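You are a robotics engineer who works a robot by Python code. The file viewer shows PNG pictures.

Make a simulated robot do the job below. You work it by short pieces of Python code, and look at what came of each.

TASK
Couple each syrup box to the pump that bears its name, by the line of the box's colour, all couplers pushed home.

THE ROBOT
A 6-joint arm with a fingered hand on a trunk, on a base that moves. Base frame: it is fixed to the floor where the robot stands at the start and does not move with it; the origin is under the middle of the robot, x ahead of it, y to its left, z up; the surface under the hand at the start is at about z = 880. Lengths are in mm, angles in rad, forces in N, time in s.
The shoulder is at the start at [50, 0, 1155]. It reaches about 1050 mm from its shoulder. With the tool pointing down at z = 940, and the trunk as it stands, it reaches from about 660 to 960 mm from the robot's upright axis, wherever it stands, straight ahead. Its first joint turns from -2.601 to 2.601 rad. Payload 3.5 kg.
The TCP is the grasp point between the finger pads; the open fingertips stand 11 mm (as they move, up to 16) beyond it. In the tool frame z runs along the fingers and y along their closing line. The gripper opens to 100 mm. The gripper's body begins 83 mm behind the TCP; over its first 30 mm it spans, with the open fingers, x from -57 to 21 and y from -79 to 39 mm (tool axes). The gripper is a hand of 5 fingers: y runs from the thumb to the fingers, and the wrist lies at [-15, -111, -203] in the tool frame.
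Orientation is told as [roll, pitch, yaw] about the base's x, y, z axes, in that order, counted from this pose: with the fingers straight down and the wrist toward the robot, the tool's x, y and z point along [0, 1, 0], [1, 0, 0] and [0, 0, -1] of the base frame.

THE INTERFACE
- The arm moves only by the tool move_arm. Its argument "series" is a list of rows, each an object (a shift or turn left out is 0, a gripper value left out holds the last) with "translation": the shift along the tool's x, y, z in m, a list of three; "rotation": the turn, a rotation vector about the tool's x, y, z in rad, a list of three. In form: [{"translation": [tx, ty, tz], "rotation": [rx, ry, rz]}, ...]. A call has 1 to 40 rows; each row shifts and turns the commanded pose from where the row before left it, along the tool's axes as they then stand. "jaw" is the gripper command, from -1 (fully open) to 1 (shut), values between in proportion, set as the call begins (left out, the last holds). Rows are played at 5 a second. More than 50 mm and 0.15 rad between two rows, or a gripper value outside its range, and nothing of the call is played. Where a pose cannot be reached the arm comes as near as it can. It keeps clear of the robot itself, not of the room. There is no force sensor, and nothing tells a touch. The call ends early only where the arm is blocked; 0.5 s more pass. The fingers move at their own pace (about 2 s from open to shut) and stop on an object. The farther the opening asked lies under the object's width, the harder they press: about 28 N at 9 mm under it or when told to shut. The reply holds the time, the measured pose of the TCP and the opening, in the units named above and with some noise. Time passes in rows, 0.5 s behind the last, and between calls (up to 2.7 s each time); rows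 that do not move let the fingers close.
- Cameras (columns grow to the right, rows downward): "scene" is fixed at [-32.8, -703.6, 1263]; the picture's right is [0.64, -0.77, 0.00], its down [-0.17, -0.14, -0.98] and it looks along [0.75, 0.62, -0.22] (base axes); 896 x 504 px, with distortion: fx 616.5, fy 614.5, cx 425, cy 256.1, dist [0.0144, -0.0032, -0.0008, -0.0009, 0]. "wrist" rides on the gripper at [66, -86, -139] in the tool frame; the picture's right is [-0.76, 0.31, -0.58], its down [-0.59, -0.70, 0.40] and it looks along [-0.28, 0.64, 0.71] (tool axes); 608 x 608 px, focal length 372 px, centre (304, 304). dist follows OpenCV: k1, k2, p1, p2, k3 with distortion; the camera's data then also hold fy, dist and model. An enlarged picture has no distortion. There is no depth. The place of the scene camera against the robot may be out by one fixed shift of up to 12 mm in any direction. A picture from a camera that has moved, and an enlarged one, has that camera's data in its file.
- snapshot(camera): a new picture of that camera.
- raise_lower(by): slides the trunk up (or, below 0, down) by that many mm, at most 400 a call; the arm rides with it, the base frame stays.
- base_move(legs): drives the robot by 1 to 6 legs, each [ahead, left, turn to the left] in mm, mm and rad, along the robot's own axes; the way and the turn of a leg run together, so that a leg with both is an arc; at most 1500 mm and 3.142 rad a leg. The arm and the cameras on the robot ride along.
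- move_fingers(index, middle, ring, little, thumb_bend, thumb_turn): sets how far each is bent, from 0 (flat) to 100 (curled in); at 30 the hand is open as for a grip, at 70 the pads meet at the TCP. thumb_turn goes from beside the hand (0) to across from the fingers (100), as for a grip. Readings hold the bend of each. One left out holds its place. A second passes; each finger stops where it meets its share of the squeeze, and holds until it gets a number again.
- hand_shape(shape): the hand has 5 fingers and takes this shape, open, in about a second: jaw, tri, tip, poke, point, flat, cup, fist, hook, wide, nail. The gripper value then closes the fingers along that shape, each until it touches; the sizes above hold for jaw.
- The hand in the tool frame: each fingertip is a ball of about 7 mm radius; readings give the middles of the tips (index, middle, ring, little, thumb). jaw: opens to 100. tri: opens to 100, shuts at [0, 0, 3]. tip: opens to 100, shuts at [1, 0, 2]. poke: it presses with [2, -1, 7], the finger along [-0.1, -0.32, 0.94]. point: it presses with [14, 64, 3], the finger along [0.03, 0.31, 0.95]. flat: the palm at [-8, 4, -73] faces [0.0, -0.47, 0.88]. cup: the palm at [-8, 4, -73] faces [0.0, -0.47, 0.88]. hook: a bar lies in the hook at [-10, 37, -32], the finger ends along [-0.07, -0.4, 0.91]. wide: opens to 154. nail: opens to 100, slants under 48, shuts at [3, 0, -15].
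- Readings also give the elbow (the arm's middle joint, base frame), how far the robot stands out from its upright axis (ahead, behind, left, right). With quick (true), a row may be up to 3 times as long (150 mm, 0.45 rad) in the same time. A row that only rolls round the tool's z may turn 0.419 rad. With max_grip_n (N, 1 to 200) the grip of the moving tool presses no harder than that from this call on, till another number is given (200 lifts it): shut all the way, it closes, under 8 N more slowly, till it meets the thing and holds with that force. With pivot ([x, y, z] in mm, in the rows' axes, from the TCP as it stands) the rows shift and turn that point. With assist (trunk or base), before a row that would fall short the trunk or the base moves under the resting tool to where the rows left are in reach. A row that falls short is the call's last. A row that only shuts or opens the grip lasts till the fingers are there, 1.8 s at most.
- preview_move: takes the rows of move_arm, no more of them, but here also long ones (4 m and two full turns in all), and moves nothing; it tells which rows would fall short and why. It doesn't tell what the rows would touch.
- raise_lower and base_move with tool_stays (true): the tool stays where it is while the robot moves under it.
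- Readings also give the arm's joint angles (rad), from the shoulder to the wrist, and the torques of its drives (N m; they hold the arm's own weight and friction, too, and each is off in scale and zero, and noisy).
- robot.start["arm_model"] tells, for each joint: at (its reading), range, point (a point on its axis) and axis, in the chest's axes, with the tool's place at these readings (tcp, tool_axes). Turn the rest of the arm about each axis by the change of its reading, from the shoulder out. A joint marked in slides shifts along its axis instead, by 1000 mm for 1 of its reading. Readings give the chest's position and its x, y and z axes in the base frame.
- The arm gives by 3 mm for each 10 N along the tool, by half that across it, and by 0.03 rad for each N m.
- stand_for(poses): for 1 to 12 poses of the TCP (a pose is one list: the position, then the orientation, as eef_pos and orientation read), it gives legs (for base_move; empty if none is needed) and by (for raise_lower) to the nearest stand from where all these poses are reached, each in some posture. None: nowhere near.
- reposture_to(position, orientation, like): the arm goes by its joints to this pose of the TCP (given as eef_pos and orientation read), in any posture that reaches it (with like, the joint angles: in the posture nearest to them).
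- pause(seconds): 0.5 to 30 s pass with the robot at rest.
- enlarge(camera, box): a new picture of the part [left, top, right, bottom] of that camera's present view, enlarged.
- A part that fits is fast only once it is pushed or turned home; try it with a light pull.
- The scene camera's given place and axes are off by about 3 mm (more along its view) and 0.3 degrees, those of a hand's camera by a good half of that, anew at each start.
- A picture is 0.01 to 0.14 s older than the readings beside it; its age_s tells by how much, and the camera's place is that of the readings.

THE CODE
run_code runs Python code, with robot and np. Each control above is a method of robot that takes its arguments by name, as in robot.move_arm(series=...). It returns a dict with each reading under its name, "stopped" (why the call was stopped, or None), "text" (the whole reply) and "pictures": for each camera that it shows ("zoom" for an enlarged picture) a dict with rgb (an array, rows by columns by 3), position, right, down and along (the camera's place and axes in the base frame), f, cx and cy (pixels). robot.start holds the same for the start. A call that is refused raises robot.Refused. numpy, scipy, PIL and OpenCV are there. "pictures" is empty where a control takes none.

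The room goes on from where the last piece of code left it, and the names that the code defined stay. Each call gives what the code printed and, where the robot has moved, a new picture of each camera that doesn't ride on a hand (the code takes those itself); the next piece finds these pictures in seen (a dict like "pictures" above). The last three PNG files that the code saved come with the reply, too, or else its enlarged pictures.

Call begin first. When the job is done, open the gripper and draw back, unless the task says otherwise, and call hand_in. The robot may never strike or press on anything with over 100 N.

Request:
begin()

```text
The code runs in /workdir/runs/start0.
clock: 0.0
eef_pos: [653.6, -352.7, 1321.9]
orientation: [0.0, 0.0, -0.001]
grip_width: 100.0
shape: jaw
bend: [30.0, 30.0, 30.0, 30.0, 30.0, 98.0]
fingertips: [[6.4, 55.3, 0.5], [-11.0, 57.1, 4.0], [-28.3, 57.2, 0.0], [-42.5, 53.4, -21.3], [-0.2, -57.4, 3.2]]
joint angles: [0.641, 2.112, 0.0, 0.237, 0.368, -1.569, -0.538]
joint torques: [-0.2, 17.53, 0.64, 12.8, 0.52, 0.72, -0.13]
elbow: [476.3, -314.8, 1472.2]
trunk travel left (down, up): [-650.0, 60.0]
robot x, y, heading: [-0.8, -2.8, -0.0]
stands out: [724.0, 310.0, 310.0, 419.0]
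chest position: [-0.4, -0.4, 1154.2]
chest axes: [[1.0, 0.0, 0.0007], [0.0, 1.0, 0.0002], [-0.0007, -0.0002, 1.0]]
at 0 s; pictures: scene
```

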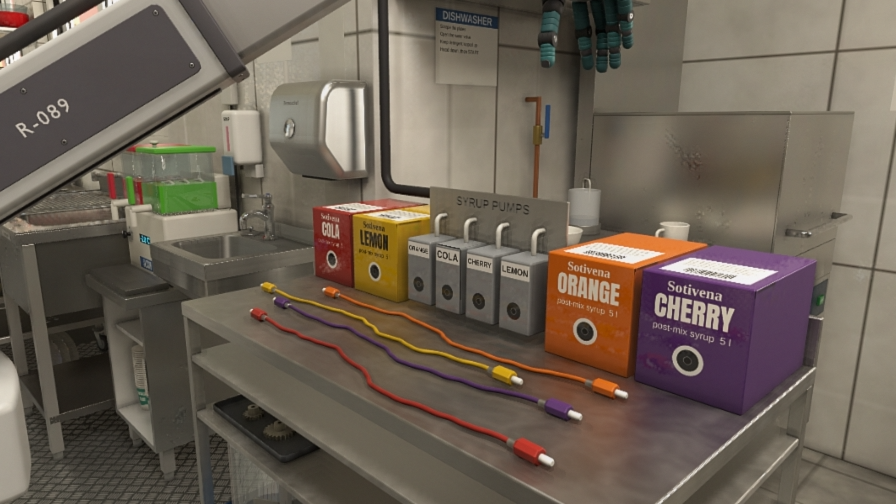

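```python
import json
print({k:(v if k not in('pictures',) else None) for k,v in robot.start.items()})
from PIL import Image
r=robot.snapshot(camera='wrist')
p=r['pictures']['wrist']; Image.fromarray(p['rgb']).save('w.png')
print({k:v for k,v in p.items() if k!='rgb'})
r=robot.enlarge(camera='scene',box=[230,180,530,380])
Image.fromarray(r['pictures']['zoom']['rgb']).save('z1.png')
r=robot.enlarge(camera='scene',box=[460,300,700,480])
Image.fromarray(r['pictures']['zoom']['rgb']).save('z2.png')
print({k:v for k,v in r['pictures']['zoom'].items() if k!='rgb'})
```

```text
{'stopped': None, 'text': 'clock: 0.0\neef_pos: [653.6, -352.7, 1321.9]\norientation: [0.0, 0.0, -0.001]\ngrip_width: 100.0\nshape: jaw\nbend: [30.0, 30.0, 30.0, 30.0, 30.0, 98.0]\nfingertips: [[6.4, 55.3, 0.5], [-11.0, 57.1, 4.0], [-28.3, 57.2, 0.0], [-42.5, 53.4, -21.3], [-0.2, -57.4, 3.2]]\njoint angles: [0.641, 2.112, 0.0, 0.237, 0.368, -1.569, -0.538]\njoint torques: [-0.2, 17.53, 0.64, 12.8, 0.52, 0.72, -0.13]\nelbow: [476.3, -314.8, 1472.2]\ntrunk travel left (down, up): [-650.0, 60.0]\nrobot x, y, heading: [-0.8, -2.8, -0.0]\nstands out: [724.0, 310.0, 310.0, 419.0]\nchest position: [-0.4, -0.4, 1154.2]\nchest axes: [[1.0, 0.0, 0.0007], [0.0, 1.0, 0.0002], [-0.0007, -0.0002, 1.0]]', 'clock': 0.0, 'eef_pos': [653.6, -352.7, 1321.9], 'orientation': [0.0, 0.0, -0.001], 'grip_width': 100.0, 'shape': 'jaw', 'bend': [30.0, 30.0, 30.0, 30.0, 30.0, 98.0], 'fingertips': [[6.4, 55.3, 0.5], [-11.0, 57.1, 4.0], [-28.3, 57.2, 0.0], [-42.5, 53.4, -21.3], [-0.2, -57.4, 3.2]], 'joint angles': [0.641, 2.112, 0.0, 0.237, 0.368, -1.569, -0.538], 'joint torques': [-0.2, 17.53, 0.64, 12.8, 0.52, 0.72, -0.13], 'elbow': [476.3, -314.8, 1472.2], 'trunk travel left (down, up)': [-650.0, 60.0], 'robot x, y, heading': [-0.8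, -2.8, -0.0], 'stands out': [724.0, 310.0, 310.0, 419.0], 'chest position': [-0.4, -0.4, 1154.2], 'chest axes': [[1.0, 0.0, 0.0007], [0.0, 1.0, 0.0002], [-0.0007, -0.0002, 1.0]], 'pictures': None, 'arm_model': {'at': [0.64123, 2.11255, 0.0, 0.23719, 0.36826, -1.5694, -0.53809], 'range': [[-2.56563, 2.56563], [0.66323, 2.40855], [0.0, 0.0], [0.0, 0.33161], [-2.86234, 2.86234], [-2.00713, 2.00713], [-3.00197, 3.00197]], 'point': [[50.7, 0.2, -129.7], [50.8, 0.2, 0.3], [298.2, -184.3, 185.7], [474.9, -316.1, 318.3], [474.9, -316.1, 318.3], [543.6, -367.4, 369.8], [582.7, -367.4, 317.8]], 'axis': [[-0.0007, -0.0002, -1.0], [-0.5981, -0.8014, 0.0006], [0.0, 0.0, 0.0], [0.687, -0.5124, 0.5152], [0.687, -0.5124, 0.5152], [-0.4096, -0.8587, -0.308], [0.6012, -0.0002, -0.7991]], 'slides': [False, False, False, True, False, False, False], 'tcp': [654.7, -352.4, 166.8], 'tool_axes': [[0.0, 1.0, -0.0002], [1.0, 0.0, -0.0008], [-0.0008, -0.0002, -1.0]]}}
{'position': array([ 568.5, -288.1, 1461.8]), 'right': array([ 0.3071, -0.7571,  0.5765]), 'down': array([-0.7032, -0.5887, -0.3986]), 'along': array([ 0.6412, -0.283 , -0.7132]), 'f': 371.9, 'cx': 304.0, 'cy': 304.0, 'age_s': 0.021}
{'position': array([ -32.8, -703.6, 1263. ]), 'right': array([ 0.6399, -0.7685,  0.    ]), 'down': array([-0.1702, -0.1417, -0.9752]), 'along': array([ 0.7494,  0.624 , -0.2214]), 'f': 1728.0, 'cx': 13.9, 'cy': -123.5, 'age_s': 0.043}
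at 0 s; pictures: w.png, z1.png, z2.png
```

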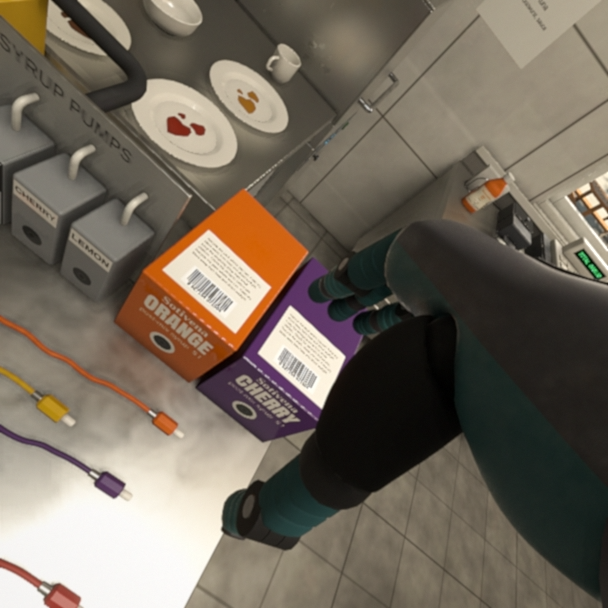

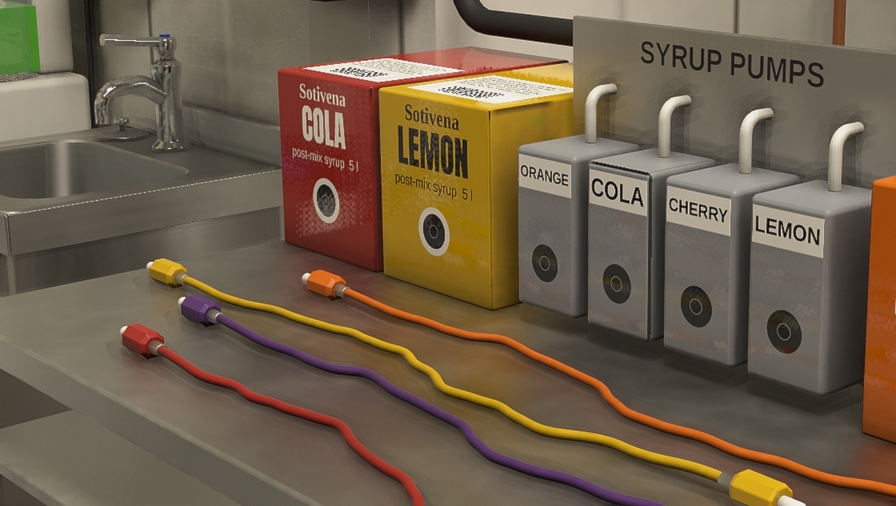

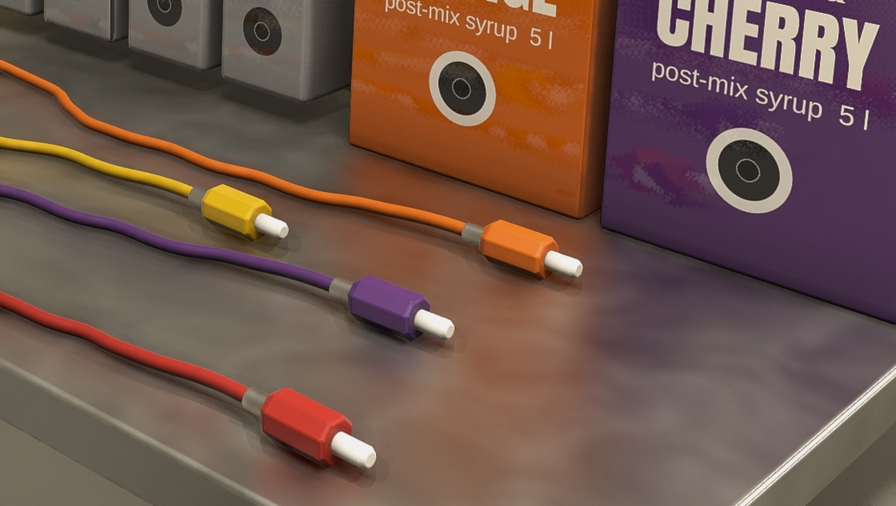

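```python
import cv2
from scipy.spatial.transform import Rotation as Rot
np.set_printoptions(precision=2,suppress=True,linewidth=150)
def ray(p,u,v):
    if 'dist' in p and p['dist'] is not None:
        K=np.array([[p['f'],0,p['cx']],[0,p.get('fy',p['f']),p['cy']],[0,0,1]])
        x,y=cv2.undistortPoints(np.array([[[u,v]]],float),K,np.array(p['dist'],float))[0,0]
    else:
        x=(u-p['cx'])/p['f'];y=(v-p['cy'])/p.get('fy',p['f'])
    d=np.array(p['along'])+x*np.array(p['right'])+y*np.array(p['down'])
    return np.array(p['position'],float),d/np.linalg.norm(d)
def hit(p,u,v,val,ax=2):
    o,d=ray(p,u,v);return o+d*(val-o[ax])/d[ax]
def tri(obs):
    A=np.zeros((3,3));b=np.zeros(3);rs=[]
    for p,u,v in obs:
        o,d=ray(p,u,v);M=np.eye(3)-np.outer(d,d);A+=M;b+=M@o;rs.append((o,M))
    X=np.linalg.solve(A,b)
    return X,np.array([np.linalg.norm(M@(X-o)) for o,M in rs])
def proj(p,X):
    d=np.array(X,float)-p['position'];z=d@p['along']
    x=d@p['right']/z;y=d@p['down']/z
    if 'dist' in p and p['dist'] is not None:
        k1,k2,p1,p2,k3=p['dist'];r2=x*x+y*y;s=1+k1*r2+k2*r2*r2
        x,y=x*s+2*p1*x*y+p2*(r2+2*x*x),y*s+p1*(r2+2*y*y)+2*p2*x*y
    return np.array([p['cx']+p['f']*x,p['cy']+p.get('fy',p['f'])*y])
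S0=robot.start['pictures']['scene'];W0=p
print({k:v for k,v in S0.items() if k!='rgb'})
Z2=r['pictures']['zoom']
for n,a,b in [('orange tip',(578,270),(182,435)),('yellow tip',(285,232),(73,423)),('purple tip',(449,331),(129,497)),('orange socket',(461,89),(162,343)),('cherry socket',(748,169),(244,411)),('lemon pump',(261,31),(82,276)),('or box corner',(580,217),(191,381))]:
    print(n,tri([(Z2,*a),(W0,*b)]))
for n,uv in dict(redR=(531,452),purR=(559,409),yelR=(505,375),orR=(605,389),redL=(259,315),purL=(282,302),yelL=(268,288),orL=(330,293)).items(): print(n,hit(S0,*uv,890))
for uv in [(181,303),(741,414),(636,381),(816,367),(315,276),(398,301),(546,350),(690,504),(530,504)]: print(uv,hit(S0,*uv,880))
```

```text
{'position': array([ -32.8, -703.6, 1263. ]), 'right': array([ 0.64, -0.77,  0.  ]), 'down': array([-0.17, -0.14, -0.98]), 'along': array([ 0.75,  0.62, -0.22]), 'f': 616.5, 'cx': 425.0, 'cy': 256.1, 'fy': 614.5, 'dist': array([ 0.01, -0.  , -0.  , -0.  ,  0.  ]), 'model': 'radial', 'age_s': 0.043}
orange tip (array([ 728.09, -420.49,  895.46]), array([1.06, 1.06]))
yellow tip (array([ 675.71, -289.7 ,  895.53]), array([1.29, 1.29]))
purple tip (array([ 632.  , -399.95,  895.24]), array([1.59, 1.59]))
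orange socket (array([ 809.45, -318.56,  941.05]), array([0.87, 0.87]))
cherry socket (array([ 789.04, -475.81,  942.11]), array([1.4, 1.4]))
lemon pump (array([ 827.63, -180.46,  941.27]), array([0.52, 0.52]))
or box corner (array([ 806.24, -391.44,  888.06]), array([0.01, 0.01]))
redR [ 531.64 -390.41  890.  ]
purR [ 647.44 -364.52  890.  ]
yelR [ 694.4  -251.69  890.  ]
orR [ 743.34 -385.05  890.  ]
redL [632.04 264.44 890.  ]
purL [713.27 299.8  890.  ]
yelL [759.61 409.94 890.  ]
orL [820.8  274.15 890.  ]
(181, 303) [593.96 483.15 880.  ]
(741, 414) [ 806.3  -545.42  880.  ]
(636, 381) [ 819.64 -400.1   880.  ]
(816, 367) [1050.75 -594.76  880.  ]
(315, 276) [920.7  441.55 880.  ]
(398, 301) [895.   143.52 880.  ]
(546, 350) [ 845.01 -236.76  880.  ]
(690, 504) [ 563.25 -555.44  880.  ]
(530, 504) [ 459.58 -431.7   880.  ]
at 0 s; pictures: none, as the robot has not moved
```

```python
R0=np.array([[0,1,0],[1,0,0],[0,0,-1.]]).T
def o2R(o): return Rot.from_euler('xyz',o).as_matrix()@R0
def R2o(R): return Rot.from_matrix(R@R0.T).as_euler('xyz')
ST={'r':robot.start}
def upd(r):
    if 'eef_pos' in r: ST['r']=r
    if r.get('stopped'): print('STOPPED:',r['stopped'])
    return r
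def pose():
    r=ST['r'];return np.array(r['eef_pos'],float),o2R(r['orientation'])
def rows_to(P,R,P0=None,Rs=None,step=45,rstep=0.14):
    if P0 is None: P0,Rs=pose()
    P=np.array(P,float)
    rv=Rot.from_matrix(Rs.T@R).as_rotvec()
    n=max(1,int(np.ceil(max(np.linalg.norm(P-P0)/step,np.linalg.norm(rv)/rstep))))
    rows=[];Rc=Rs.copy();dR=Rot.from_rotvec(rv/n).as_matrix()
    for i in range(n):
        rows.append({'translation':[float(a) for a in Rc.T@(P-P0)/n/1000],'rotation':[float(a) for a in rv/n]})
        Rc=Rc@dR
    return rows
def stat():
    r=ST['r'];print('pos',r['eef_pos'],'ori',r['orientation'],'grip',r['grip_width'],'q',r['joint angles'],'t',r['clock'])
for sh in ['tri','tip','nail','jaw']:
    r=upd(robot.hand_shape(shape=sh));print(sh,r['bend'],r['fingertips'],r['grip_width'])
    if sh!='nail' or True:
        r=upd(robot.move_arm(series=[{}],jaw=0.55));print('  0.55',r['bend'],r['fingertips'],r['grip_width'])
print(r['text'])
```

```text
tri [31.0, 30.0, 90.0, 91.0, 29.0, 98.0] [[8.4, 55.1, -0.3], [-9.1, 57.4, 4.5], [-24.0, -15.2, -34.3], [-35.7, -13.1, -40.7], [-0.2, -57.4, 3.2]] 99.7
  0.55 [62.0, 61.0, 94.0, 96.0, 62.0, 100.0] [[8.9, 17.5, 3.9], [-9.1, 19.0, 3.5], [-24.3, -16.0, -40.3], [-32.5, -16.1, -49.2], [-0.2, -20.2, 3.0]] 21.9
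tip [30.0, 88.0, 94.0, 96.0, 32.0, 100.0] [[2.2, 54.4, 0.0], [-8.7, -9.2, -27.8], [-24.3, -16.0, -40.3], [-32.5, -16.1, -49.2], [0.7, -57.7, 2.6]] 97.9
  0.55 [64.0, 92.0, 94.0, 96.0, 60.0, 100.0] [[1.1, 14.7, 2.6], [-8.7, -12.4, -32.5], [-23.8, -16.6, -40.6], [-32.5, -16.1, -49.2], [0.2, -18.4, 1.9]] 19.4
nail [31.0, 91.0, 94.0, 95.0, 30.0, 99.0] [[-0.5, 55.2, -0.1], [-8.6, -11.2, -32.3], [-23.8, -16.6, -40.6], [-32.3, -16.0, -48.9], [0.5, -57.0, 4.6]] 99.1
  0.55 [72.0, 91.0, 94.0, 96.0, 48.0, 100.0] [[2.7, 17.5, -13.9], [-9.1, -11.9, -31.7], [-22.7, -17.0, -40.7], [-33.5, -15.7, -48.9], [3.4, -19.4, -14.9]] 22.1
jaw [31.0, 34.0, 36.0, 43.0, 30.0, 100.0] [[6.5, 54.9, 0.1], [-11.8, 52.5, 4.5], [-28.2, 47.8, 2.9], [-43.1, 43.4, -15.7], [0.8, -55.5, 3.1]] 98.1
  0.55 [63.0, 61.0, 61.0, 61.0, 62.0, 100.0] [[5.5, 18.2, 2.4], [-11.3, 17.7, 3.4], [-26.8, 18.7, 1.3], [-43.3, 20.7, -10.5], [0.5, -19.0, 3.3]] 23.0
clock: 13.7
eef_pos: [654.5, -352.4, 1322.2]
orientation: [0.0, -0.001, -0.001]
grip_width: 23.0
shape: jaw
bend: [63.0, 61.0, 61.0, 61.0, 62.0, 100.0]
fingertips: [[5.5, 18.2, 2.4], [-11.3, 17.7, 3.4], [-26.8, 18.7, 1.3], [-43.3, 20.7, -10.5], [0.5, -19.0, 3.3]]
joint angles: [0.639, 2.112, 0.0, 0.237, 0.368, -1.567, -0.538]
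joint torques: [-0.26, 17.23, 0.43, 13.21, 0.43, 0.67, -0.12]
elbow: [478.9, -316.3, 1475.1]
joints allow a turn about the tool's z of: [1.92, -0.349]
trunk travel left (down, up): [-650.0, 60.0]
robot x, y, heading: [-0.8, -2.8, -0.0]
stands out: [708.0, 310.0, 310.0, 418.0]
chest position: [-0.4, -0.4, 1154.2]
chest axes: [[1.0, 0.0, 0.0007], [0.0, 1.0, 0.0002], [-0.0007, -0.0002, 1.0]]
at 14 s; pictures: scene
```

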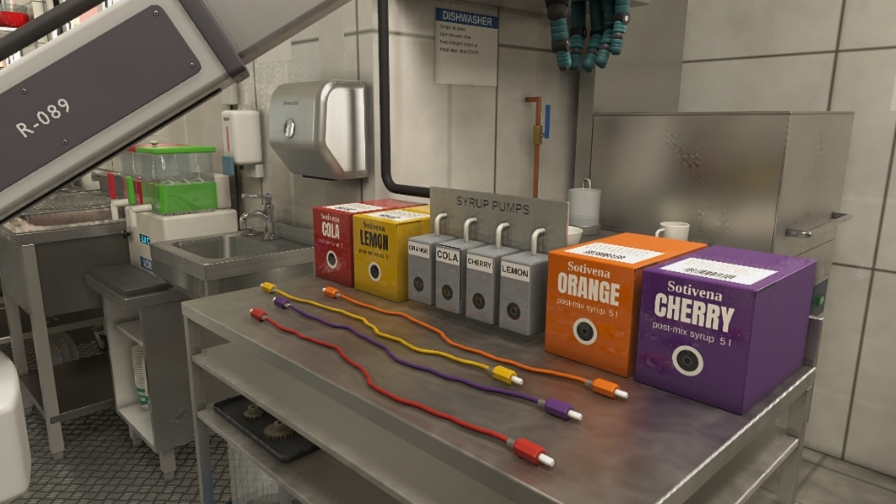

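```python
from scipy.optimize import least_squares
AM=robot.start['arm_model']
q_at=np.array(AM['at']);PT=np.array(AM['point']);AX=np.array(AM['axis']);RG=np.array(AM['range'])
def fk(q):
    p=np.array(AM['tcp'],float);R=np.array(AM['tool_axes'],float).T
    for i in range(6,-1,-1):
        if i==2: continue
        d=q[i]-q_at[i];a=AX[i]/np.linalg.norm(AX[i])
        if i==3: p=p+a*d*1000
        else:
            M=Rot.from_rotvec(a*d).as_matrix();p=PT[i]+M@(p-PT[i]);R=M@R
    return p,R
IDX=[0,1,3,4,5,6]
def chest():
    r=ST['r'];return np.array(r['chest position'],float),np.array(r['chest axes'],float).T
def ik(P,R,q0=None,ch=None):
    c,C=ch if ch is not None else chest()
    Pl=C.T@(np.array(P,float)-c);Rl=C.T@R
    q0=np.array(ST['r']['joint angles'] if q0 is None else q0,float)
    def f(x):
        q=np.zeros(7);q[IDX]=x;p,Rr=fk(q)
        return np.r_[(p-Pl)/200,Rot.from_matrix(Rr@Rl.T).as_rotvec()]
    s=least_squares(f,q0[IDX],method='lm')
    q=np.zeros(7);q[IDX]=s.x
    return q,s.cost
def margin(q):
    m=np.minimum(q-RG[:,0],RG[:,1]-q);m[3]*=5;return m[IDX].min()
def path_check(poses,q0=None,ch=None,start=None,verbose=True):
    q=np.array(ST['r']['joint angles'] if q0 is None else q0,float)
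    P0,Rs=pose() if start is None else start
    worst=9
    for P,R in poses:
        P=np.array(P,float)
        rv=Rot.from_matrix(Rs.T@R).as_rotvec()
        n=max(1,int(np.ceil(max(np.linalg.norm(P-P0)/60,np.linalg.norm(rv)/0.2))))
        m=9;mq5=9
        for i in range(1,n+1):
            q,c=ik(P0+(P-P0)*i/n,Rs@Rot.from_rotvec(rv*i/n).as_matrix(),q,ch)
            m=min(m,margin(q));mq5=min(mq5,abs(q[5]))
        if verbose: print(P,'q',q,'margin %.2f minq5 %.2f'%(m,mq5))
        worst=min(worst,m);P0,Rs=P,R
    return worst,q
def Rpin(az,tilt=0,roll=0):
    # tool x along azimuth az (deg); tilt>0: hand body leans back (away from the pin); roll about the pin axis
    a=np.radians(az);x=np.array([np.cos(a),np.sin(a),0]);z=np.array([0,0,-1.]);y=np.cross(z,x)
    R=np.array([x,y,z]).T
    return R@Rot.from_euler('x',np.radians(roll)).as_matrix()@Rot.from_euler('y',np.radians(tilt)).as_matrix()
print(Rpin(0,30))
print(fk(np.array(ST['r']['joint angles'])),pose())
for az in [90,45,0,-8,-45,-98]:
  for P in ([800,-300,941],[850,100,941],[700,-380,895]):
    q,c=ik(P,Rpin(az,0),[0,1.5,0,0.2,0,-0.9,np.radians(az-90)*-1*0]);print(az,P,q,round(margin(q),2))
```

```text
[[ 0.87  0.    0.5 ]
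 [ 0.   -1.    0.  ]
 [ 0.5   0.   -0.87]]
(array([ 655.83, -351.34,  166.52]), array([[-0.,  1.,  0.],
       [ 1.,  0., -0.],
       [-0.,  0., -1.]])) (array([ 654.5, -352.4, 1322.2]), array([[ 0.,  1.,  0.],
       [ 1., -0., -0.],
       [-0.,  0., -1.]]))
90 [800, -300, 941] [ 0.46  1.56  0.    0.23  0.32 -0.99 -0.56] 0.5
90 [850, 100, 941] [-0.12  1.56  0.    0.21 -0.09 -0.92  0.16] 0.59
90 [700, -380, 895] [ 0.63  1.49  0.    0.19  0.44 -0.99 -0.78] 0.71
45 [800, -300, 941] [ 0.34  1.56  0.    0.22 -0.32 -0.98  0.55] 0.56
45 [850, 100, 941] [-0.23  1.56  0.    0.25 -0.57 -1.24  1.12] 0.41
45 [700, -380, 895] [ 0.51  1.48  0.    0.16 -0.22 -0.87  0.37] 0.82
0 [800, -300, 941] [ 0.25  1.56  0.    0.28 -0.63 -1.41  1.38] 0.27
0 [850, 100, 941] [-0.26  1.56  0.    0.33 -0.63 -1.72  1.79] -0.0
0 [700, -380, 895] [ 0.4   1.49  0.    0.21 -0.62 -1.27  1.29] 0.6
-8 [800, -300, 941] [ 0.24  1.56  0.    0.29 -0.64 -1.5   1.49] 0.19
-8 [850, 100, 941] [-0.26  1.56  0.    0.35 -0.61 -1.8   1.9 ] -0.08
-8 [700, -380, 895] [ 0.39  1.49  0.    0.23 -0.64 -1.36  1.42] 0.53
-45 [800, -300, 941] [ 0.25  1.56  0.    0.36 -0.57 -1.87  2.02] -0.16
-45 [850, 100, 941] [-0.22  1.56  0.    0.41 -0.38 -2.09  2.47] -0.38
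-45 [700, -380, 895] [ 0.38  1.5   0.    0.3  -0.6  -1.75  1.94] 0.18
-98 [800, -300, 941] [ 0.34  1.56  0.    0.43 -0.14 -2.19 -3.38] -0.51
-98 [850, 100, 941] [-0.11  1.56  0.    0.44  0.18 -2.18 -2.84] -0.53
-98 [700, -380, 895] [ 0.46  1.5   0.    0.37 -0.23 -2.11 -3.52] -0.52
at 14 s; pictures: none, as the robot has not moved
```

```python
def go(P,R,jaw=None,step=45,rstep=0.14,check=True,fix=0,**kw):
    if check:
        w,q=path_check([(P,R)],verbose=False)
        if w<0.0: raise RuntimeError('path margin %.2f %s'%(w,q))
    rows=rows_to(P,R,step=step,rstep=rstep)
    if jaw is not None: kw['jaw']=jaw
    for i in range(0,len(rows),40):
        r=upd(robot.move_arm(series=rows[i:i+40],**kw))
        if r.get('stopped'): return r
    for k in range(fix):
        r=upd(robot.move_arm(series=rows_to(P,R)))
    p,Rr=pose();e=np.array(P)-p;a=np.linalg.norm(Rot.from_matrix(Rr.T@R).as_rotvec())
    if np.linalg.norm(e)>3 or a>0.03: print('off',e,a)
    return r
def snap(name=None,cam='wrist'):
    r=upd(robot.snapshot(camera=cam));p=r['pictures'][cam]
    p['pose']=pose()
    if name: Image.fromarray(p['rgb']).save(name)
    return p
def zoom(cam,box,name=None):
    r=upd(robot.enlarge(camera=cam,box=[int(round(b)) for b in box]));p=r['pictures']['zoom'];p['pose']=pose()
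    if name: Image.fromarray(p['rgb']).save(name)
    return p
upd(robot.hand_shape(shape='tri'));upd(robot.move_arm(series=[{}],jaw=0.3))
go([660,-420,1080],Rpin(82));stat()
V1=snap('v1.png')
go([690,-200,1080],Rpin(82));stat()
V2=snap('v2.png')
go([720,20,1080],Rpin(82));stat()
V3=snap('v3.png')
```

```text
pos [659.0, -421.2, 1080.1] ori [0.005, 0.002, -0.14] grip 34.5 q [0.703, 1.765, 0.0, 0.185, 0.353, -1.222, -0.59] t 18.4
pos [691.0, -197.8, 1078.9] ori [-0.008, -0.002, -0.138] grip 34.5 q [0.356, 1.791, 0.0, 0.098, 0.136, -1.157, -0.232] t 20.0
pos [719.6, 18.1, 1079.8] ori [0.001, -0.004, -0.141] grip 34.5 q [-0.031, 1.794, 0.0, 0.091, -0.112, -1.157, 0.185] t 22.1
at 22 s; pictures: scene, v1.png, v2.png, v3.png
```

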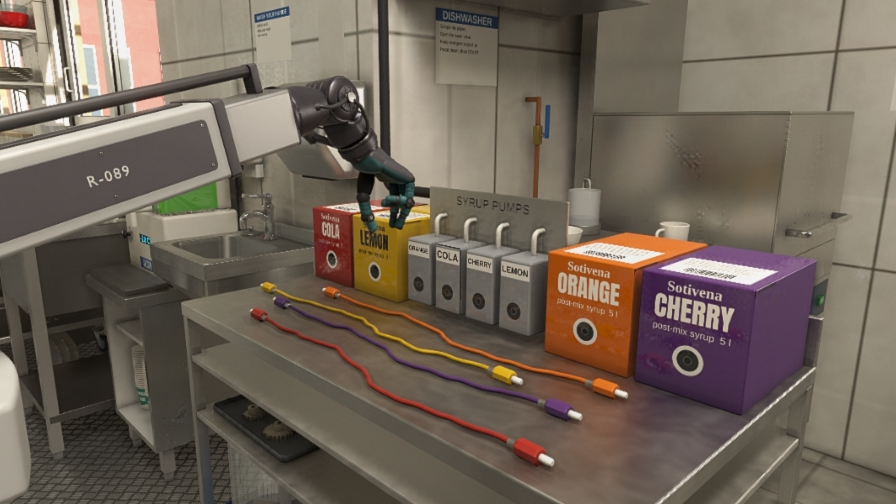

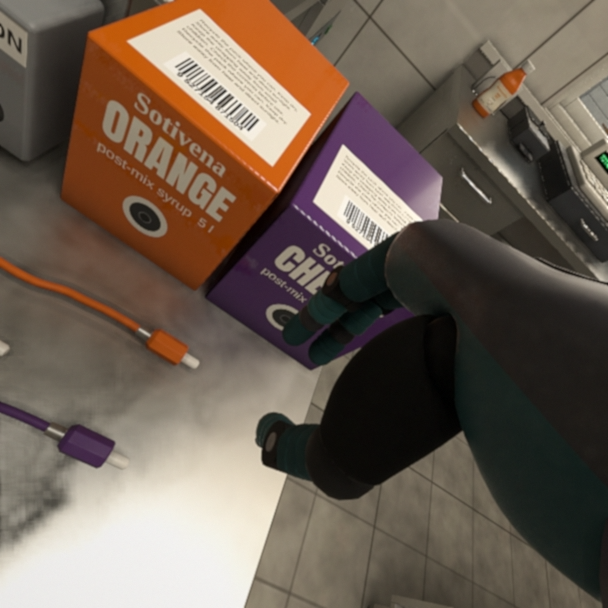

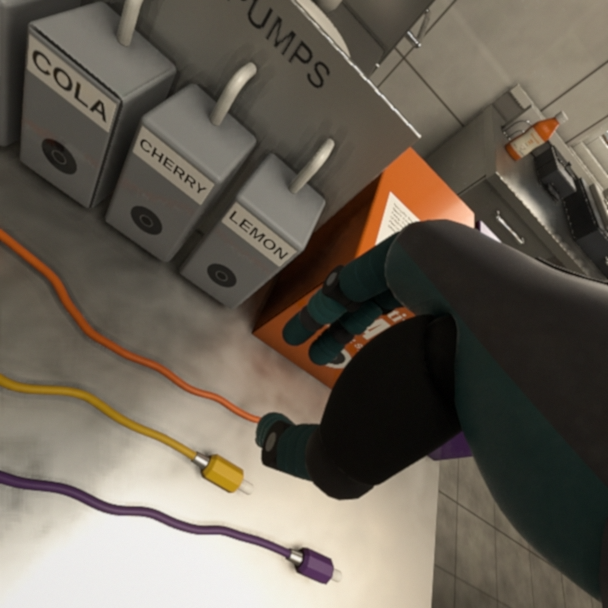

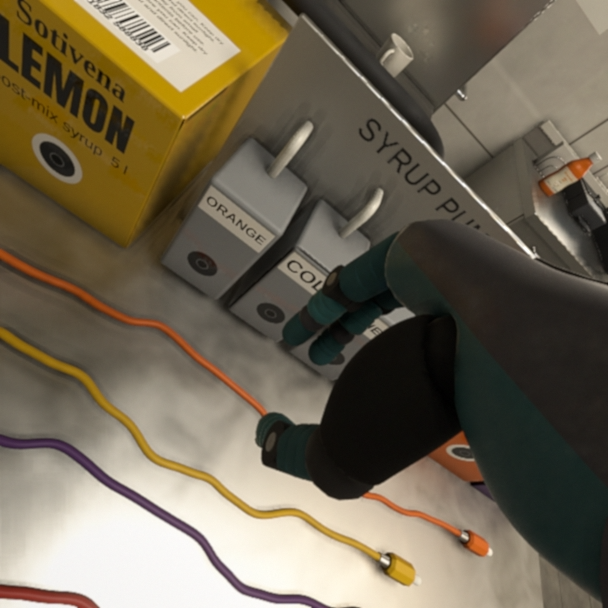

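```python
def camtool(p):
    P,R=p['pose'];return R.T@(p['position']-P),R.T@np.array([p['right'],p['down'],p['along']]).T
np.set_printoptions(precision=3,suppress=True,linewidth=150)
for v in (V1,V2,V3): print(camtool(v))
def zoom_at(p,cam,X,half=50,name=None):
    u,v=proj(p,X);W,H=p['rgb'].shape[1],p['rgb'].shape[0]
    hw=half*W/H
    u=min(max(u,hw),W-hw);v=min(max(v,half),H-half)
    return zoom(cam,[u-hw,v-half,u+hw,v+half],name)
Za=zoom('wrist',[150,210,260,320],'za.png')
go([740,240,1080],Rpin(82));stat()
V4=snap('v4.png')
go([720,380,1080],Rpin(100));stat()
V5=snap('v5.png')
```

```text
(array([  66.005,  -84.314, -138.403]), array([[-0.758, -0.588, -0.283],
       [ 0.305, -0.703,  0.642],
       [-0.576,  0.401,  0.713]]))
(array([  64.492,  -85.665, -138.992]), array([[-0.759, -0.586, -0.285],
       [ 0.304, -0.705,  0.641],
       [-0.577,  0.4  ,  0.712]]))
(array([  64.577,  -84.847, -139.176]), array([[-0.757, -0.588, -0.285],
       [ 0.307, -0.705,  0.639],
       [-0.577,  0.397,  0.714]]))
pos [739.2, 239.6, 1080.4] ori [-0.001, 0.003, -0.143] grip 34.5 q [-0.391, 1.775, 0.0, 0.159, -0.33, -1.22, 0.56] t 23.7
pos [720.7, 382.6, 1079.9] ori [0.001, 0.008, 0.182] grip 34.5 q [-0.548, 1.765, 0.0, 0.195, -0.234, -1.166, 0.393] t 25.0
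at 25 s; pictures: scene, za.png, v4.png, v5.png
```

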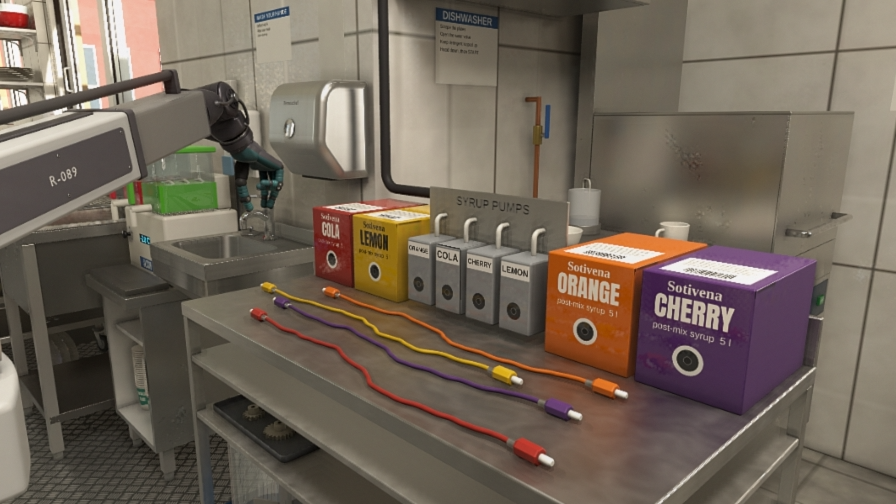

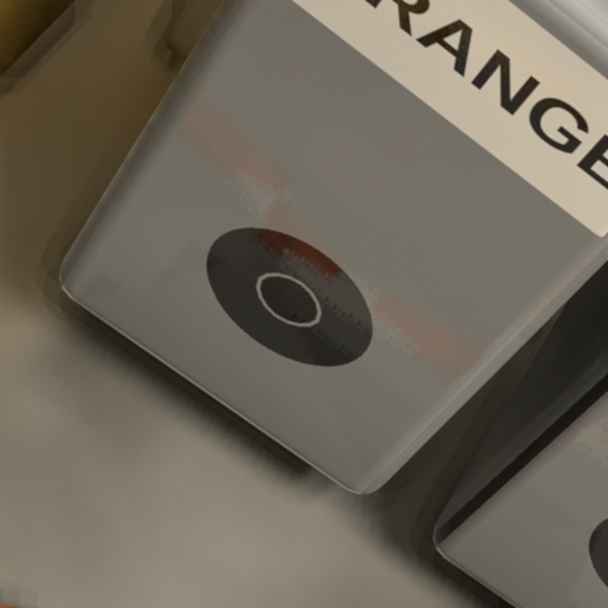

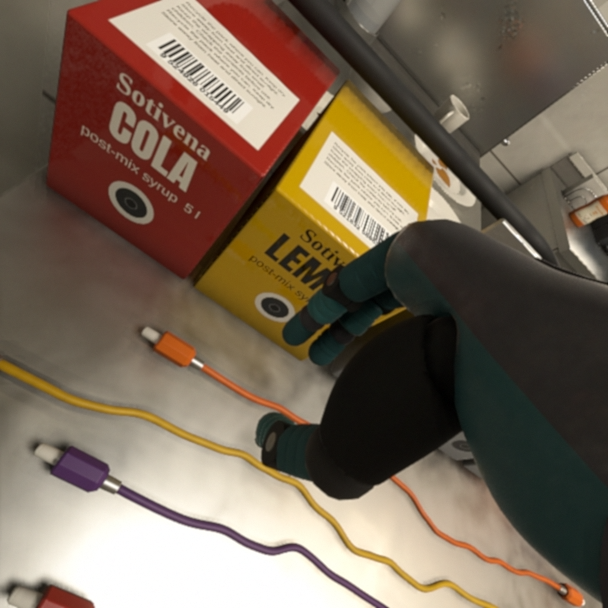

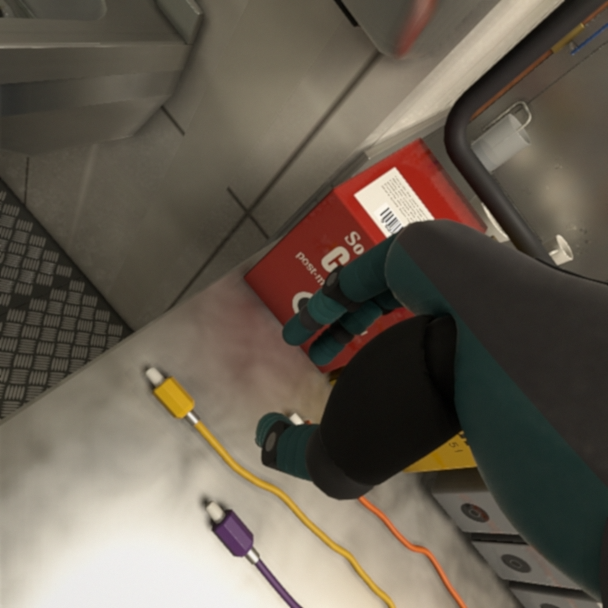

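```python
Sx=snap(cam='scene')
Z1=zoom('scene',[230,180,530,380])
obs={'b_cherry':[(Z2,748,169),(W0,244,411)],
'b_orange':[(Z2,461,89),(W0,162,343),(V1,145,216)],
'p_lemon':[(Z1,784,331),(W0,82,276),(V2,222,276)],
'p_cherry':[(Z1,696,307),(W0,33,236),(V2,146,219)],
'p_cola':[(Z1,616,284),(V2,58,156),(V3,271,313)],
'p_orange':[(Z1,544,263),(Za,289,299),(V5,475,512)],
'b_lemon':[(Z1,433,231),(V3,57,158),(V4,276,308)],
'b_cola':[(Z1,326,200),(V4,131,202)]}
SK={}
for k,o in obs.items():
    X,e=tri(o);SK[k]=X;print(k,X,e,'wrist only',tri(o[1:])[0] if len(o)>2 else '')
for i in range(5):
    p=snap();print(p['position'],p['along'],p['pose'][0])
Zb=zoom('wrist',[125,350,235,460],'zb.png')
Zc=zoom('wrist',[180,480,290,590],'zc.png')
Zd=zoom('scene',[490,425,570,470],'zd.png')
```

```text
b_cherry [ 789.043 -475.81   942.105] [1.404 1.404] wrist only 
b_orange [ 809.401 -317.733  940.801] [1.658 0.348 1.618] wrist only [ 807.885 -317.056  942.43 ]
p_lemon [ 827.801 -179.591  939.752] [2.27  0.298 2.547] wrist only [ 830.439 -178.847  933.746]
p_cherry [ 838.331 -100.841  938.881] [1.875 1.606 2.643] wrist only [843.458 -98.366 929.559]
p_cola [847.952 -20.599 938.454] [2.772 1.702 1.127] wrist only [847.116 -19.737 937.697]
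p_orange [860.105  59.219 936.442] [3.395 1.922 2.242] wrist only [861.069  58.292 932.711]
b_lemon [877.825 198.245 936.999] [2.999 1.511 2.066] wrist only [878.947 198.708 933.343]
b_cola [899.925 358.456 936.853] [3.046 3.046] wrist only 
[ 625.2  431.6 1220.4] [ 0.678 -0.163 -0.717] [ 720.7  382.6 1079.9]
[ 625.2  431.6 1220.4] [ 0.678 -0.163 -0.717] [ 720.7  382.6 1079.9]
[ 625.2  431.6 1220.4] [ 0.678 -0.163 -0.717] [ 720.7  382.6 1079.9]
[ 625.2  431.6 1220.4] [ 0.678 -0.163 -0.717] [ 720.7  382.6 1079.9]
[ 625.2  431.6 1220.4] [ 0.678 -0.163 -0.717] [ 720.7  382.6 1079.9]
at 25 s; pictures: zb.png, zc.png, zd.png
```

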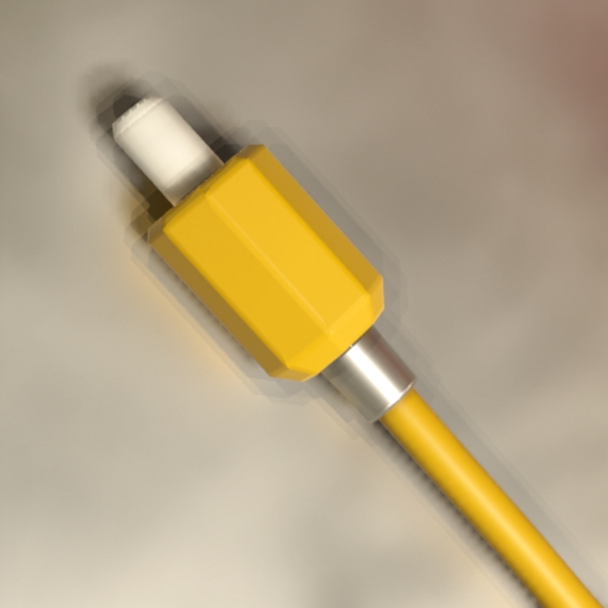

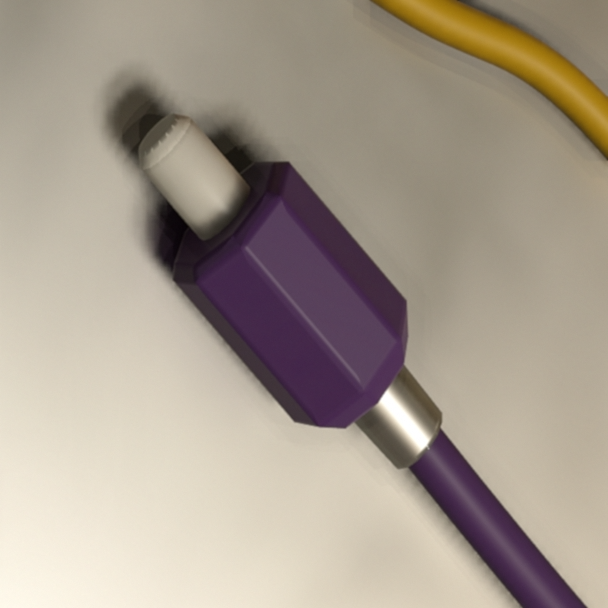

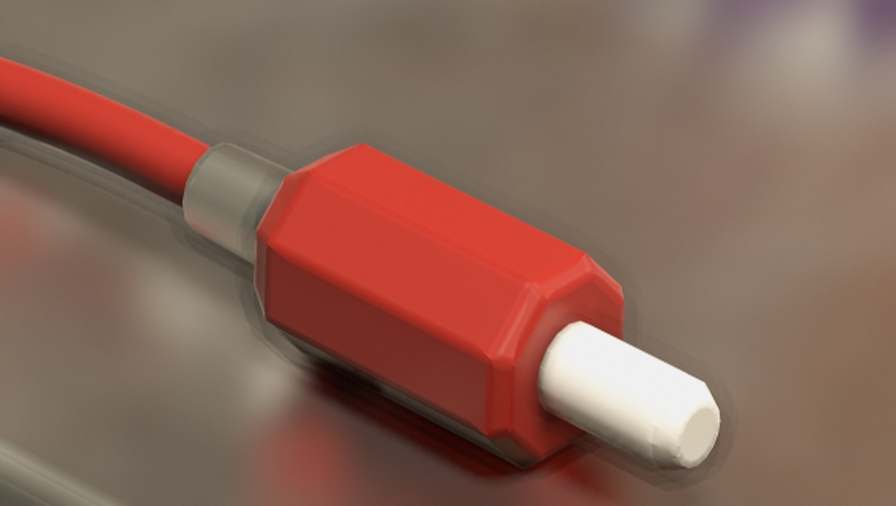

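```python
L=[]
for i in range(8):
    upd(robot.pause(seconds=0.5));p=snap();L.append(np.r_[p['position'],p['along'],p['pose'][0],ST['r']['orientation'],camtool(p)[0]]);
L=np.array(L);print(L);print(L.std(0))
print(ST['r']['text'])
```

```text
[[ 625.     431.4   1220.3      0.678   -0.161   -0.717  720.5    382.8   1079.7      0.003    0.006    0.18    65.332  -86.098 -139.891]
 [ 625.1    431.3   1220.3      0.678   -0.161   -0.717  720.6    382.6   1079.7      0.003    0.006    0.18    65.43   -86.08  -139.89 ]
 [ 625.1    431.3   1220.3      0.678   -0.161   -0.717  720.6    382.6   1079.7      0.003    0.006    0.18    65.43   -86.08  -139.89 ]
 [ 625.1    431.3   1220.3      0.678   -0.161   -0.717  720.6    382.6   1079.7      0.003    0.006    0.18    65.43   -86.08  -139.89 ]
 [ 625.1    431.3   1220.3      0.678   -0.161   -0.717  720.6    382.6   1079.7      0.003    0.006    0.18    65.43   -86.08  -139.89 ]
 [ 625.1    431.3   1220.3      0.678   -0.161   -0.717  720.6    382.6   1079.7      0.003    0.006    0.18    65.43   -86.08  -139.89 ]
 [ 625.1    431.3   1220.3      0.678   -0.161   -0.717  720.6    382.6   1079.7      0.003    0.006    0.18    65.43   -86.08  -139.89 ]
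 [ 625.1    431.3   1220.3      0.678   -0.161   -0.717  720.6    382.6   1079.7      0.003    0.006    0.18    65.43   -86.08  -139.89 ]]
[0.033 0.033 0.    0.    0.    0.    0.033 0.066 0.    0.    0.    0.    0.033 0.006 0.   ]
clock: 29.0
eef_pos: [720.6, 382.6, 1079.7]
orientation: [0.003, 0.006, 0.18]
grip_width: 34.5
shape: tri
bend: [56.0, 56.0, 94.0, 96.0, 57.0, 100.0]
fingertips: [[8.9, 25.8, 4.0], [-9.1, 24.3, 4.0], [-24.3, -16.9, -40.9], [-32.7, -15.9, -48.2], [0.0, -24.2, 3.0]]
joint angles: [-0.548, 1.763, 0.0, 0.195, -0.234, -1.164, 0.396]
joint torques: [-0.7, 18.25, 0.2, 5.11, -0.33, 0.75, -0.15]
elbow: [531.9, 294.9, 1264.8]
trunk travel left (down, up): [-650.0, 60.0]
robot x, y, heading: [-0.8, -2.8, -0.0]
stands out: [781.0, 310.0, 447.0, 310.0]
chest position: [-0.6, 1.5, 1155.2]
chest axes: [[1.0, 0.0, 0.0006], [0.0, 1.0, -0.0014], [-0.0006, 0.0014, 1.0]]
at 29 s; pictures: scene
```

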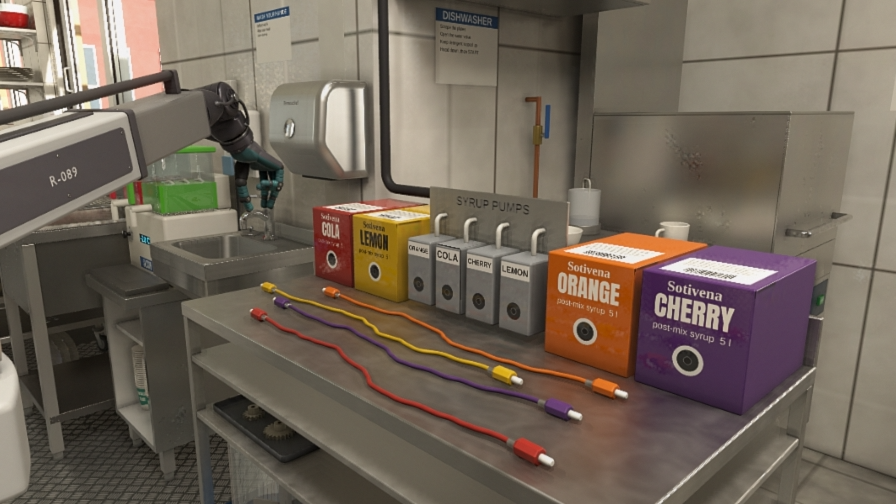

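```python
from scipy.ndimage import map_coordinates, gaussian_filter
from scipy.optimize import minimize
from PIL import ImageDraw
def projN(p,X):
    d=np.array(X,float)-p['position'];z=d@p['along']
    return np.stack([p['cx']+p['f']*(d@p['right'])/z,p['cy']+p.get('fy',p['f'])*(d@p['down'])/z],-1)
PXO=0.0
def samp(img,uv): return map_coordinates(img,[uv[...,1]-PXO,uv[...,0]-PXO],order=1,mode='nearest')
AZ0=-8.0
def face_axes(az):
    a=np.radians(az);n=np.array([np.cos(a),np.sin(a),0]);l=np.array([-np.sin(a),np.cos(a),0]);return n,l,np.array([0,0,1.])
def rect(p,X,az=AZ0,half=25,res=0.2):
    n,l,u=face_axes(az);g=np.arange(-half,half,res)
    G=X-g[None,:,None]*l-g[:,None,None]*u
    uv=projN(p,G)
    return np.stack([samp(p['rgb'][...,c].astype(float),uv) for c in range(3)],-1).astype(np.uint8)
def find_socket(p,X,az=AZ0,search=7,rr=np.arange(3,15.5,0.25)):
    n,l,u=face_axes(az);img=np.log(p['rgb'].astype(float).mean(2)+10)
    th=np.linspace(0,2*np.pi,72,endpoint=False)
    D=rr[:,None,None]*(np.cos(th)[None,:,None]*l+np.sin(th)[None,:,None]*u)
    def score(c,im):
        v=samp(im,projN(p,X+c[0]*l+c[1]*u+D));g=np.diff(v,axis=0)
        return -np.sum(g.mean(1)**2)
    pxmm=p['f']/np.linalg.norm(X-p['position'])
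    im1=gaussian_filter(img,0.8*pxmm);im2=gaussian_filter(img,0.2*pxmm)
    best=min(((score((a,b),im1),a,b) for a in np.arange(-search,search+.1,1) for b in np.arange(-search,search+.1,1)))
    c=np.array(best[1:])
    s=minimize(score,c,args=(im2,),method='Nelder-Mead',options=dict(xatol=0.01,fatol=1e-7,initial_simplex=[c,c+[.4,0],c+[0,.4]]))
    Y=X+s.x[0]*l+s.x[1]*u
    return Y,projN(p,Y),s.fun
def sheet(ims,name,cols=4):
    h,w=ims[0].shape[:2];rows=(len(ims)+cols-1)//cols
    S=np.zeros((rows*h,cols*w,3),np.uint8)
    for i,im in enumerate(ims): S[i//cols*h:i//cols*h+h,i%cols*w:i%cols*w+w]=im
    Image.fromarray(S).save(name)
def cross(im):
    im=im.copy();h,w=im.shape[:2];im[h//2,::3]=(0,255,0);im[::3,w//2]=(0,255,0);return im
OBS=[];ims=[]
for k,X in SK.items():
    z=zoom_at(Sx,'scene',X,half=30)
    Y,uv,f=find_socket(z,X);OBS.append((k,'scene',z,uv));print(k,Y-X,f)
    ims.append(cross(rect(z,Y)))
sheet(ims,'s.png')
```

```text
b_cherry [-0.195 -1.39   0.201] -0.893976315691438
b_orange [-0.3   -2.133  1.194] -0.7555838070299807
p_lemon [-0.277 -1.971  1.543] -0.5106215843570849
p_cherry [-0.232 -1.653  2.02 ] -0.4613393565249708
p_cola [-0.504 -3.589  2.534] -0.3617609484375006
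p_orange [-0.415 -2.955  3.679] -0.35782877189293755
b_lemon [-0.543 -3.86   2.843] -0.5250949164737323
b_cola [-0.566 -4.031  1.98 ] -0.22103839548790288
at 29 s; pictures: s.png
```

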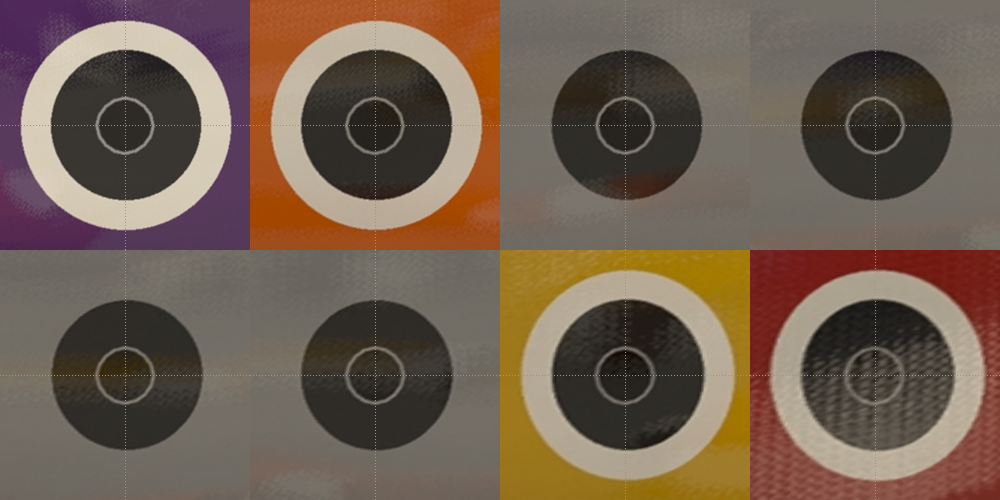

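```python
CT=[]
def visible(p,X):
    if (X-p['position'])@p['along']<50: return False
    u,v=proj(p,X);m=372*18/((X-p['position'])@p['along'])
    if not(m<u<608-m and m<v<608-m): return False
    d=X-p['position'];d/=np.linalg.norm(d)
    if d@face_axes(AZ0)[0]<0.3: return False
    return u<250-m or v<215-m or (u<300-m and v<290-m)
def survey(ims):
    upd(robot.pause(seconds=0.5));p=snap();CT.append(camtool(p))
    for k,X in SK.items():
        if visible(p,X) and np.linalg.norm(X-p['position'])<520:
            z=zoom_at(p,'wrist',X,half=51)
            Y,uv,f=find_socket(z,X);OBS.append((k,'wrist',z,uv));print(k,Y-X,round(f,2),end=' | ')
            ims.append(cross(rect(z,Y,res=0.4)))
    print();return p
ims=[]
poses=[([760,300,1010],Rpin(90)),([740,150,1010],Rpin(82)),([730,0,1010],Rpin(82)),([715,-150,1010],Rpin(82)),([690,-280,1010],Rpin(82)),([670,-420,1010],Rpin(82)),([650,-540,1010],Rpin(82))]
path_check(poses)
for P,R in poses:
    go(P,R);survey(ims)
sheet(ims,'s.png',8)
```

```text
[ 760.  300. 1010.] q [-0.442  1.658  0.     0.185 -0.295 -1.078  0.505] margin 0.70 minq5 1.08
[ 740.  150. 1010.] q [-0.252  1.667  0.     0.119 -0.263 -1.074  0.448] margin 0.60 minq5 1.07
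[ 730.    0. 1010.] q [ 0.002  1.672  0.     0.09  -0.095 -1.032  0.16 ] margin 0.45 minq5 1.03
[ 715. -150. 1010.] q [ 0.267  1.67   0.     0.096  0.091 -1.031 -0.148] margin 0.44 minq5 1.03
[ 690. -280. 1010.] q [ 0.49   1.666  0.     0.12   0.24  -1.063 -0.401] margin 0.50 minq5 1.04
[ 670. -420. 1010.] q [ 0.693  1.657  0.     0.182  0.361 -1.114 -0.622] margin 0.69 minq5 1.08
[ 650. -540. 1010.] q [ 0.838  1.648  0.     0.25   0.436 -1.163 -0.772] margin 0.41 minq5 1.13
b_cola [ 0.039  0.277 -6.729] -0.47 | 
b_lemon [ 0.266  1.896 -3.193] -0.59 | b_cola [ 0.448  3.185 -5.454] -0.55 | 
p_orange [ 0.069  0.493 -4.449] -0.43 | 
p_cherry [ 0.415  2.953 -4.246] -0.46 | p_cola [ 0.231  1.642 -3.52 ] -0.43 | 
p_lemon [ 0.433  3.084 -2.377] -0.47 | p_cherry [ 0.424  3.015 -2.149] -0.6 | 
off [-1.8  2.5  0.3] 0.0057145166858578065
b_orange [ 0.293  2.087 -3.483] -0.61 | 
off [ 0.8 -3.8  2.3] 0.007343013891903043
b_cherry [ 0.035  0.247 -5.147] -0.65 |
at 42 s; pictures: scene, s.png
```

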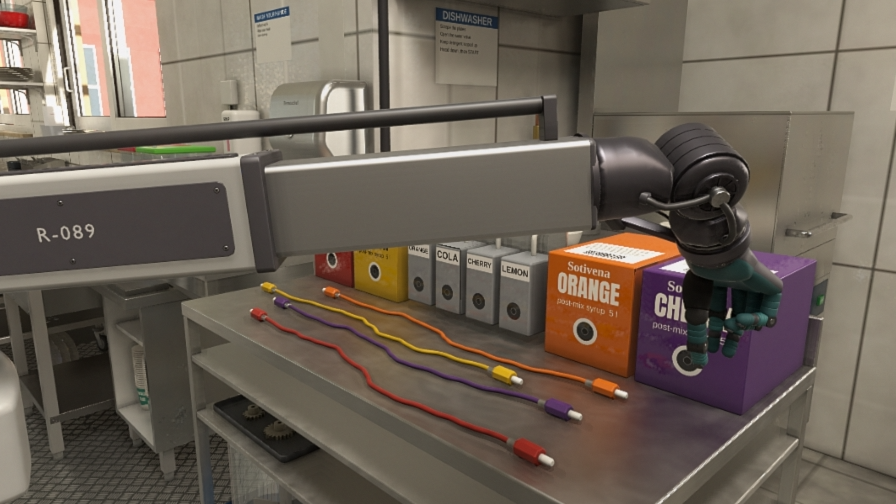

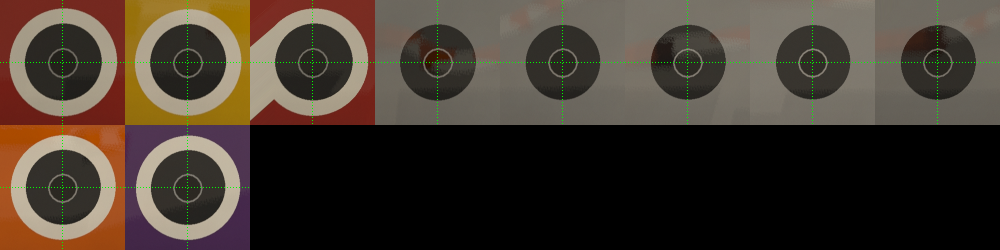

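```python
n0,l0,u0=face_axes(AZ0)
ims=[]
poses=[([640,-470,1030],Rpin(35,15))]+[(SK[k]-130*n0+[0,0,45],Rpin(-8,t)) for k,t in [('b_cherry',30),('b_orange',30),('p_lemon',30),('p_cola',30),('p_orange',35),('b_lemon',35),('b_cola',35)]]
w,q=path_check(poses)
if w>0.05:
  for P,R in poses:
    go(P,R);p=survey(ims)
  sheet(ims,'s.png',8);Image.fromarray(p['rgb']).save('w.png')
```

```text
[ 640. -470. 1030.] q [ 0.724  1.676  0.     0.153  0.072 -0.99   0.305] margin 0.53 minq5 0.99
[ 660.308 -457.718  987.105] q [ 0.574  1.571  0.     0.131 -0.5   -0.907  1.491] margin 0.64 minq5 0.88
[ 680.666 -299.641  985.801] q [ 0.315  1.568  0.     0.081 -0.649 -1.047  1.755] margin 0.40 minq5 0.95
[ 699.066 -161.498  984.752] q [ 0.064  1.566  0.     0.073 -0.74  -1.207  1.969] margin 0.36 minq5 1.10
[719.217  -2.507 983.454] q [-0.213  1.564  0.     0.105 -0.794 -1.398  2.177] margin 0.39 minq5 1.27
[731.37   77.312 981.442] q [-0.346  1.543  0.     0.126 -0.854 -1.428  2.344] margin 0.57 minq5 1.41
[749.09  216.337 981.999] q [-0.53   1.547  0.     0.201 -0.858 -1.57   2.462] margin 0.44 minq5 1.48
[771.19  376.549 981.853] q [-0.691  1.55   0.     0.311 -0.848 -1.693  2.566] margin 0.10 minq5 1.62
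b_cherry [ 0.243  1.728 -6.165] -0.82 | 
b_cherry [ 0.786  5.592 -3.714] -0.87 | 
b_cherry [ 1.018  7.242 -6.04 ] -0.41 | b_orange [ 0.727  5.173 -5.868] -0.6 | 
b_cherry [ 1.229  8.745 -6.243] -0.38 | b_orange [ 0.842  5.993 -5.6  ] -0.25 | p_lemon [ 0.614  4.365 -5.991] -0.55 | 
off [ 1.317 -6.207  3.554] 0.006823074857957344
b_orange [ 1.104  7.855 -4.746] -0.09 | p_lemon [ 0.678  4.824 -5.52 ] -0.21 | p_cherry [ 0.647  4.605 -5.467] -0.29 | p_cola [ 0.592  4.21  -4.619] -0.46 | 
off [2.37  2.212 0.842] 0.00437212088154825
p_lemon [ 0.546  3.888 -4.64 ] -0.11 | p_cherry [ 0.481  3.421 -4.553] -0.21 | p_cola [ 0.446  3.171 -3.767] -0.34 | p_orange [ 0.217  1.541 -4.445] -0.47 | 
off [-2.61   0.437 -2.201] 0.006334590443587568
p_cherry [ 1.142  8.125 -2.907] -0.07 | p_cola [ 1.012  7.2   -2.094] -0.13 | p_orange [ 0.37   2.633 -2.845] -0.25 | b_lemon [ 0.391  2.779 -4.096] -0.74 | 
off [-1.51   3.549  1.253] 0.0029228245155717815
p_orange [ 0.049  0.35  -5.697] -0.06 | b_lemon [ 0.123  0.878 -6.474] -0.18 | b_cola [-0.027 -0.19  -8.812] -0.37 |
at 58 s; pictures: scene, s.png, w.png
```

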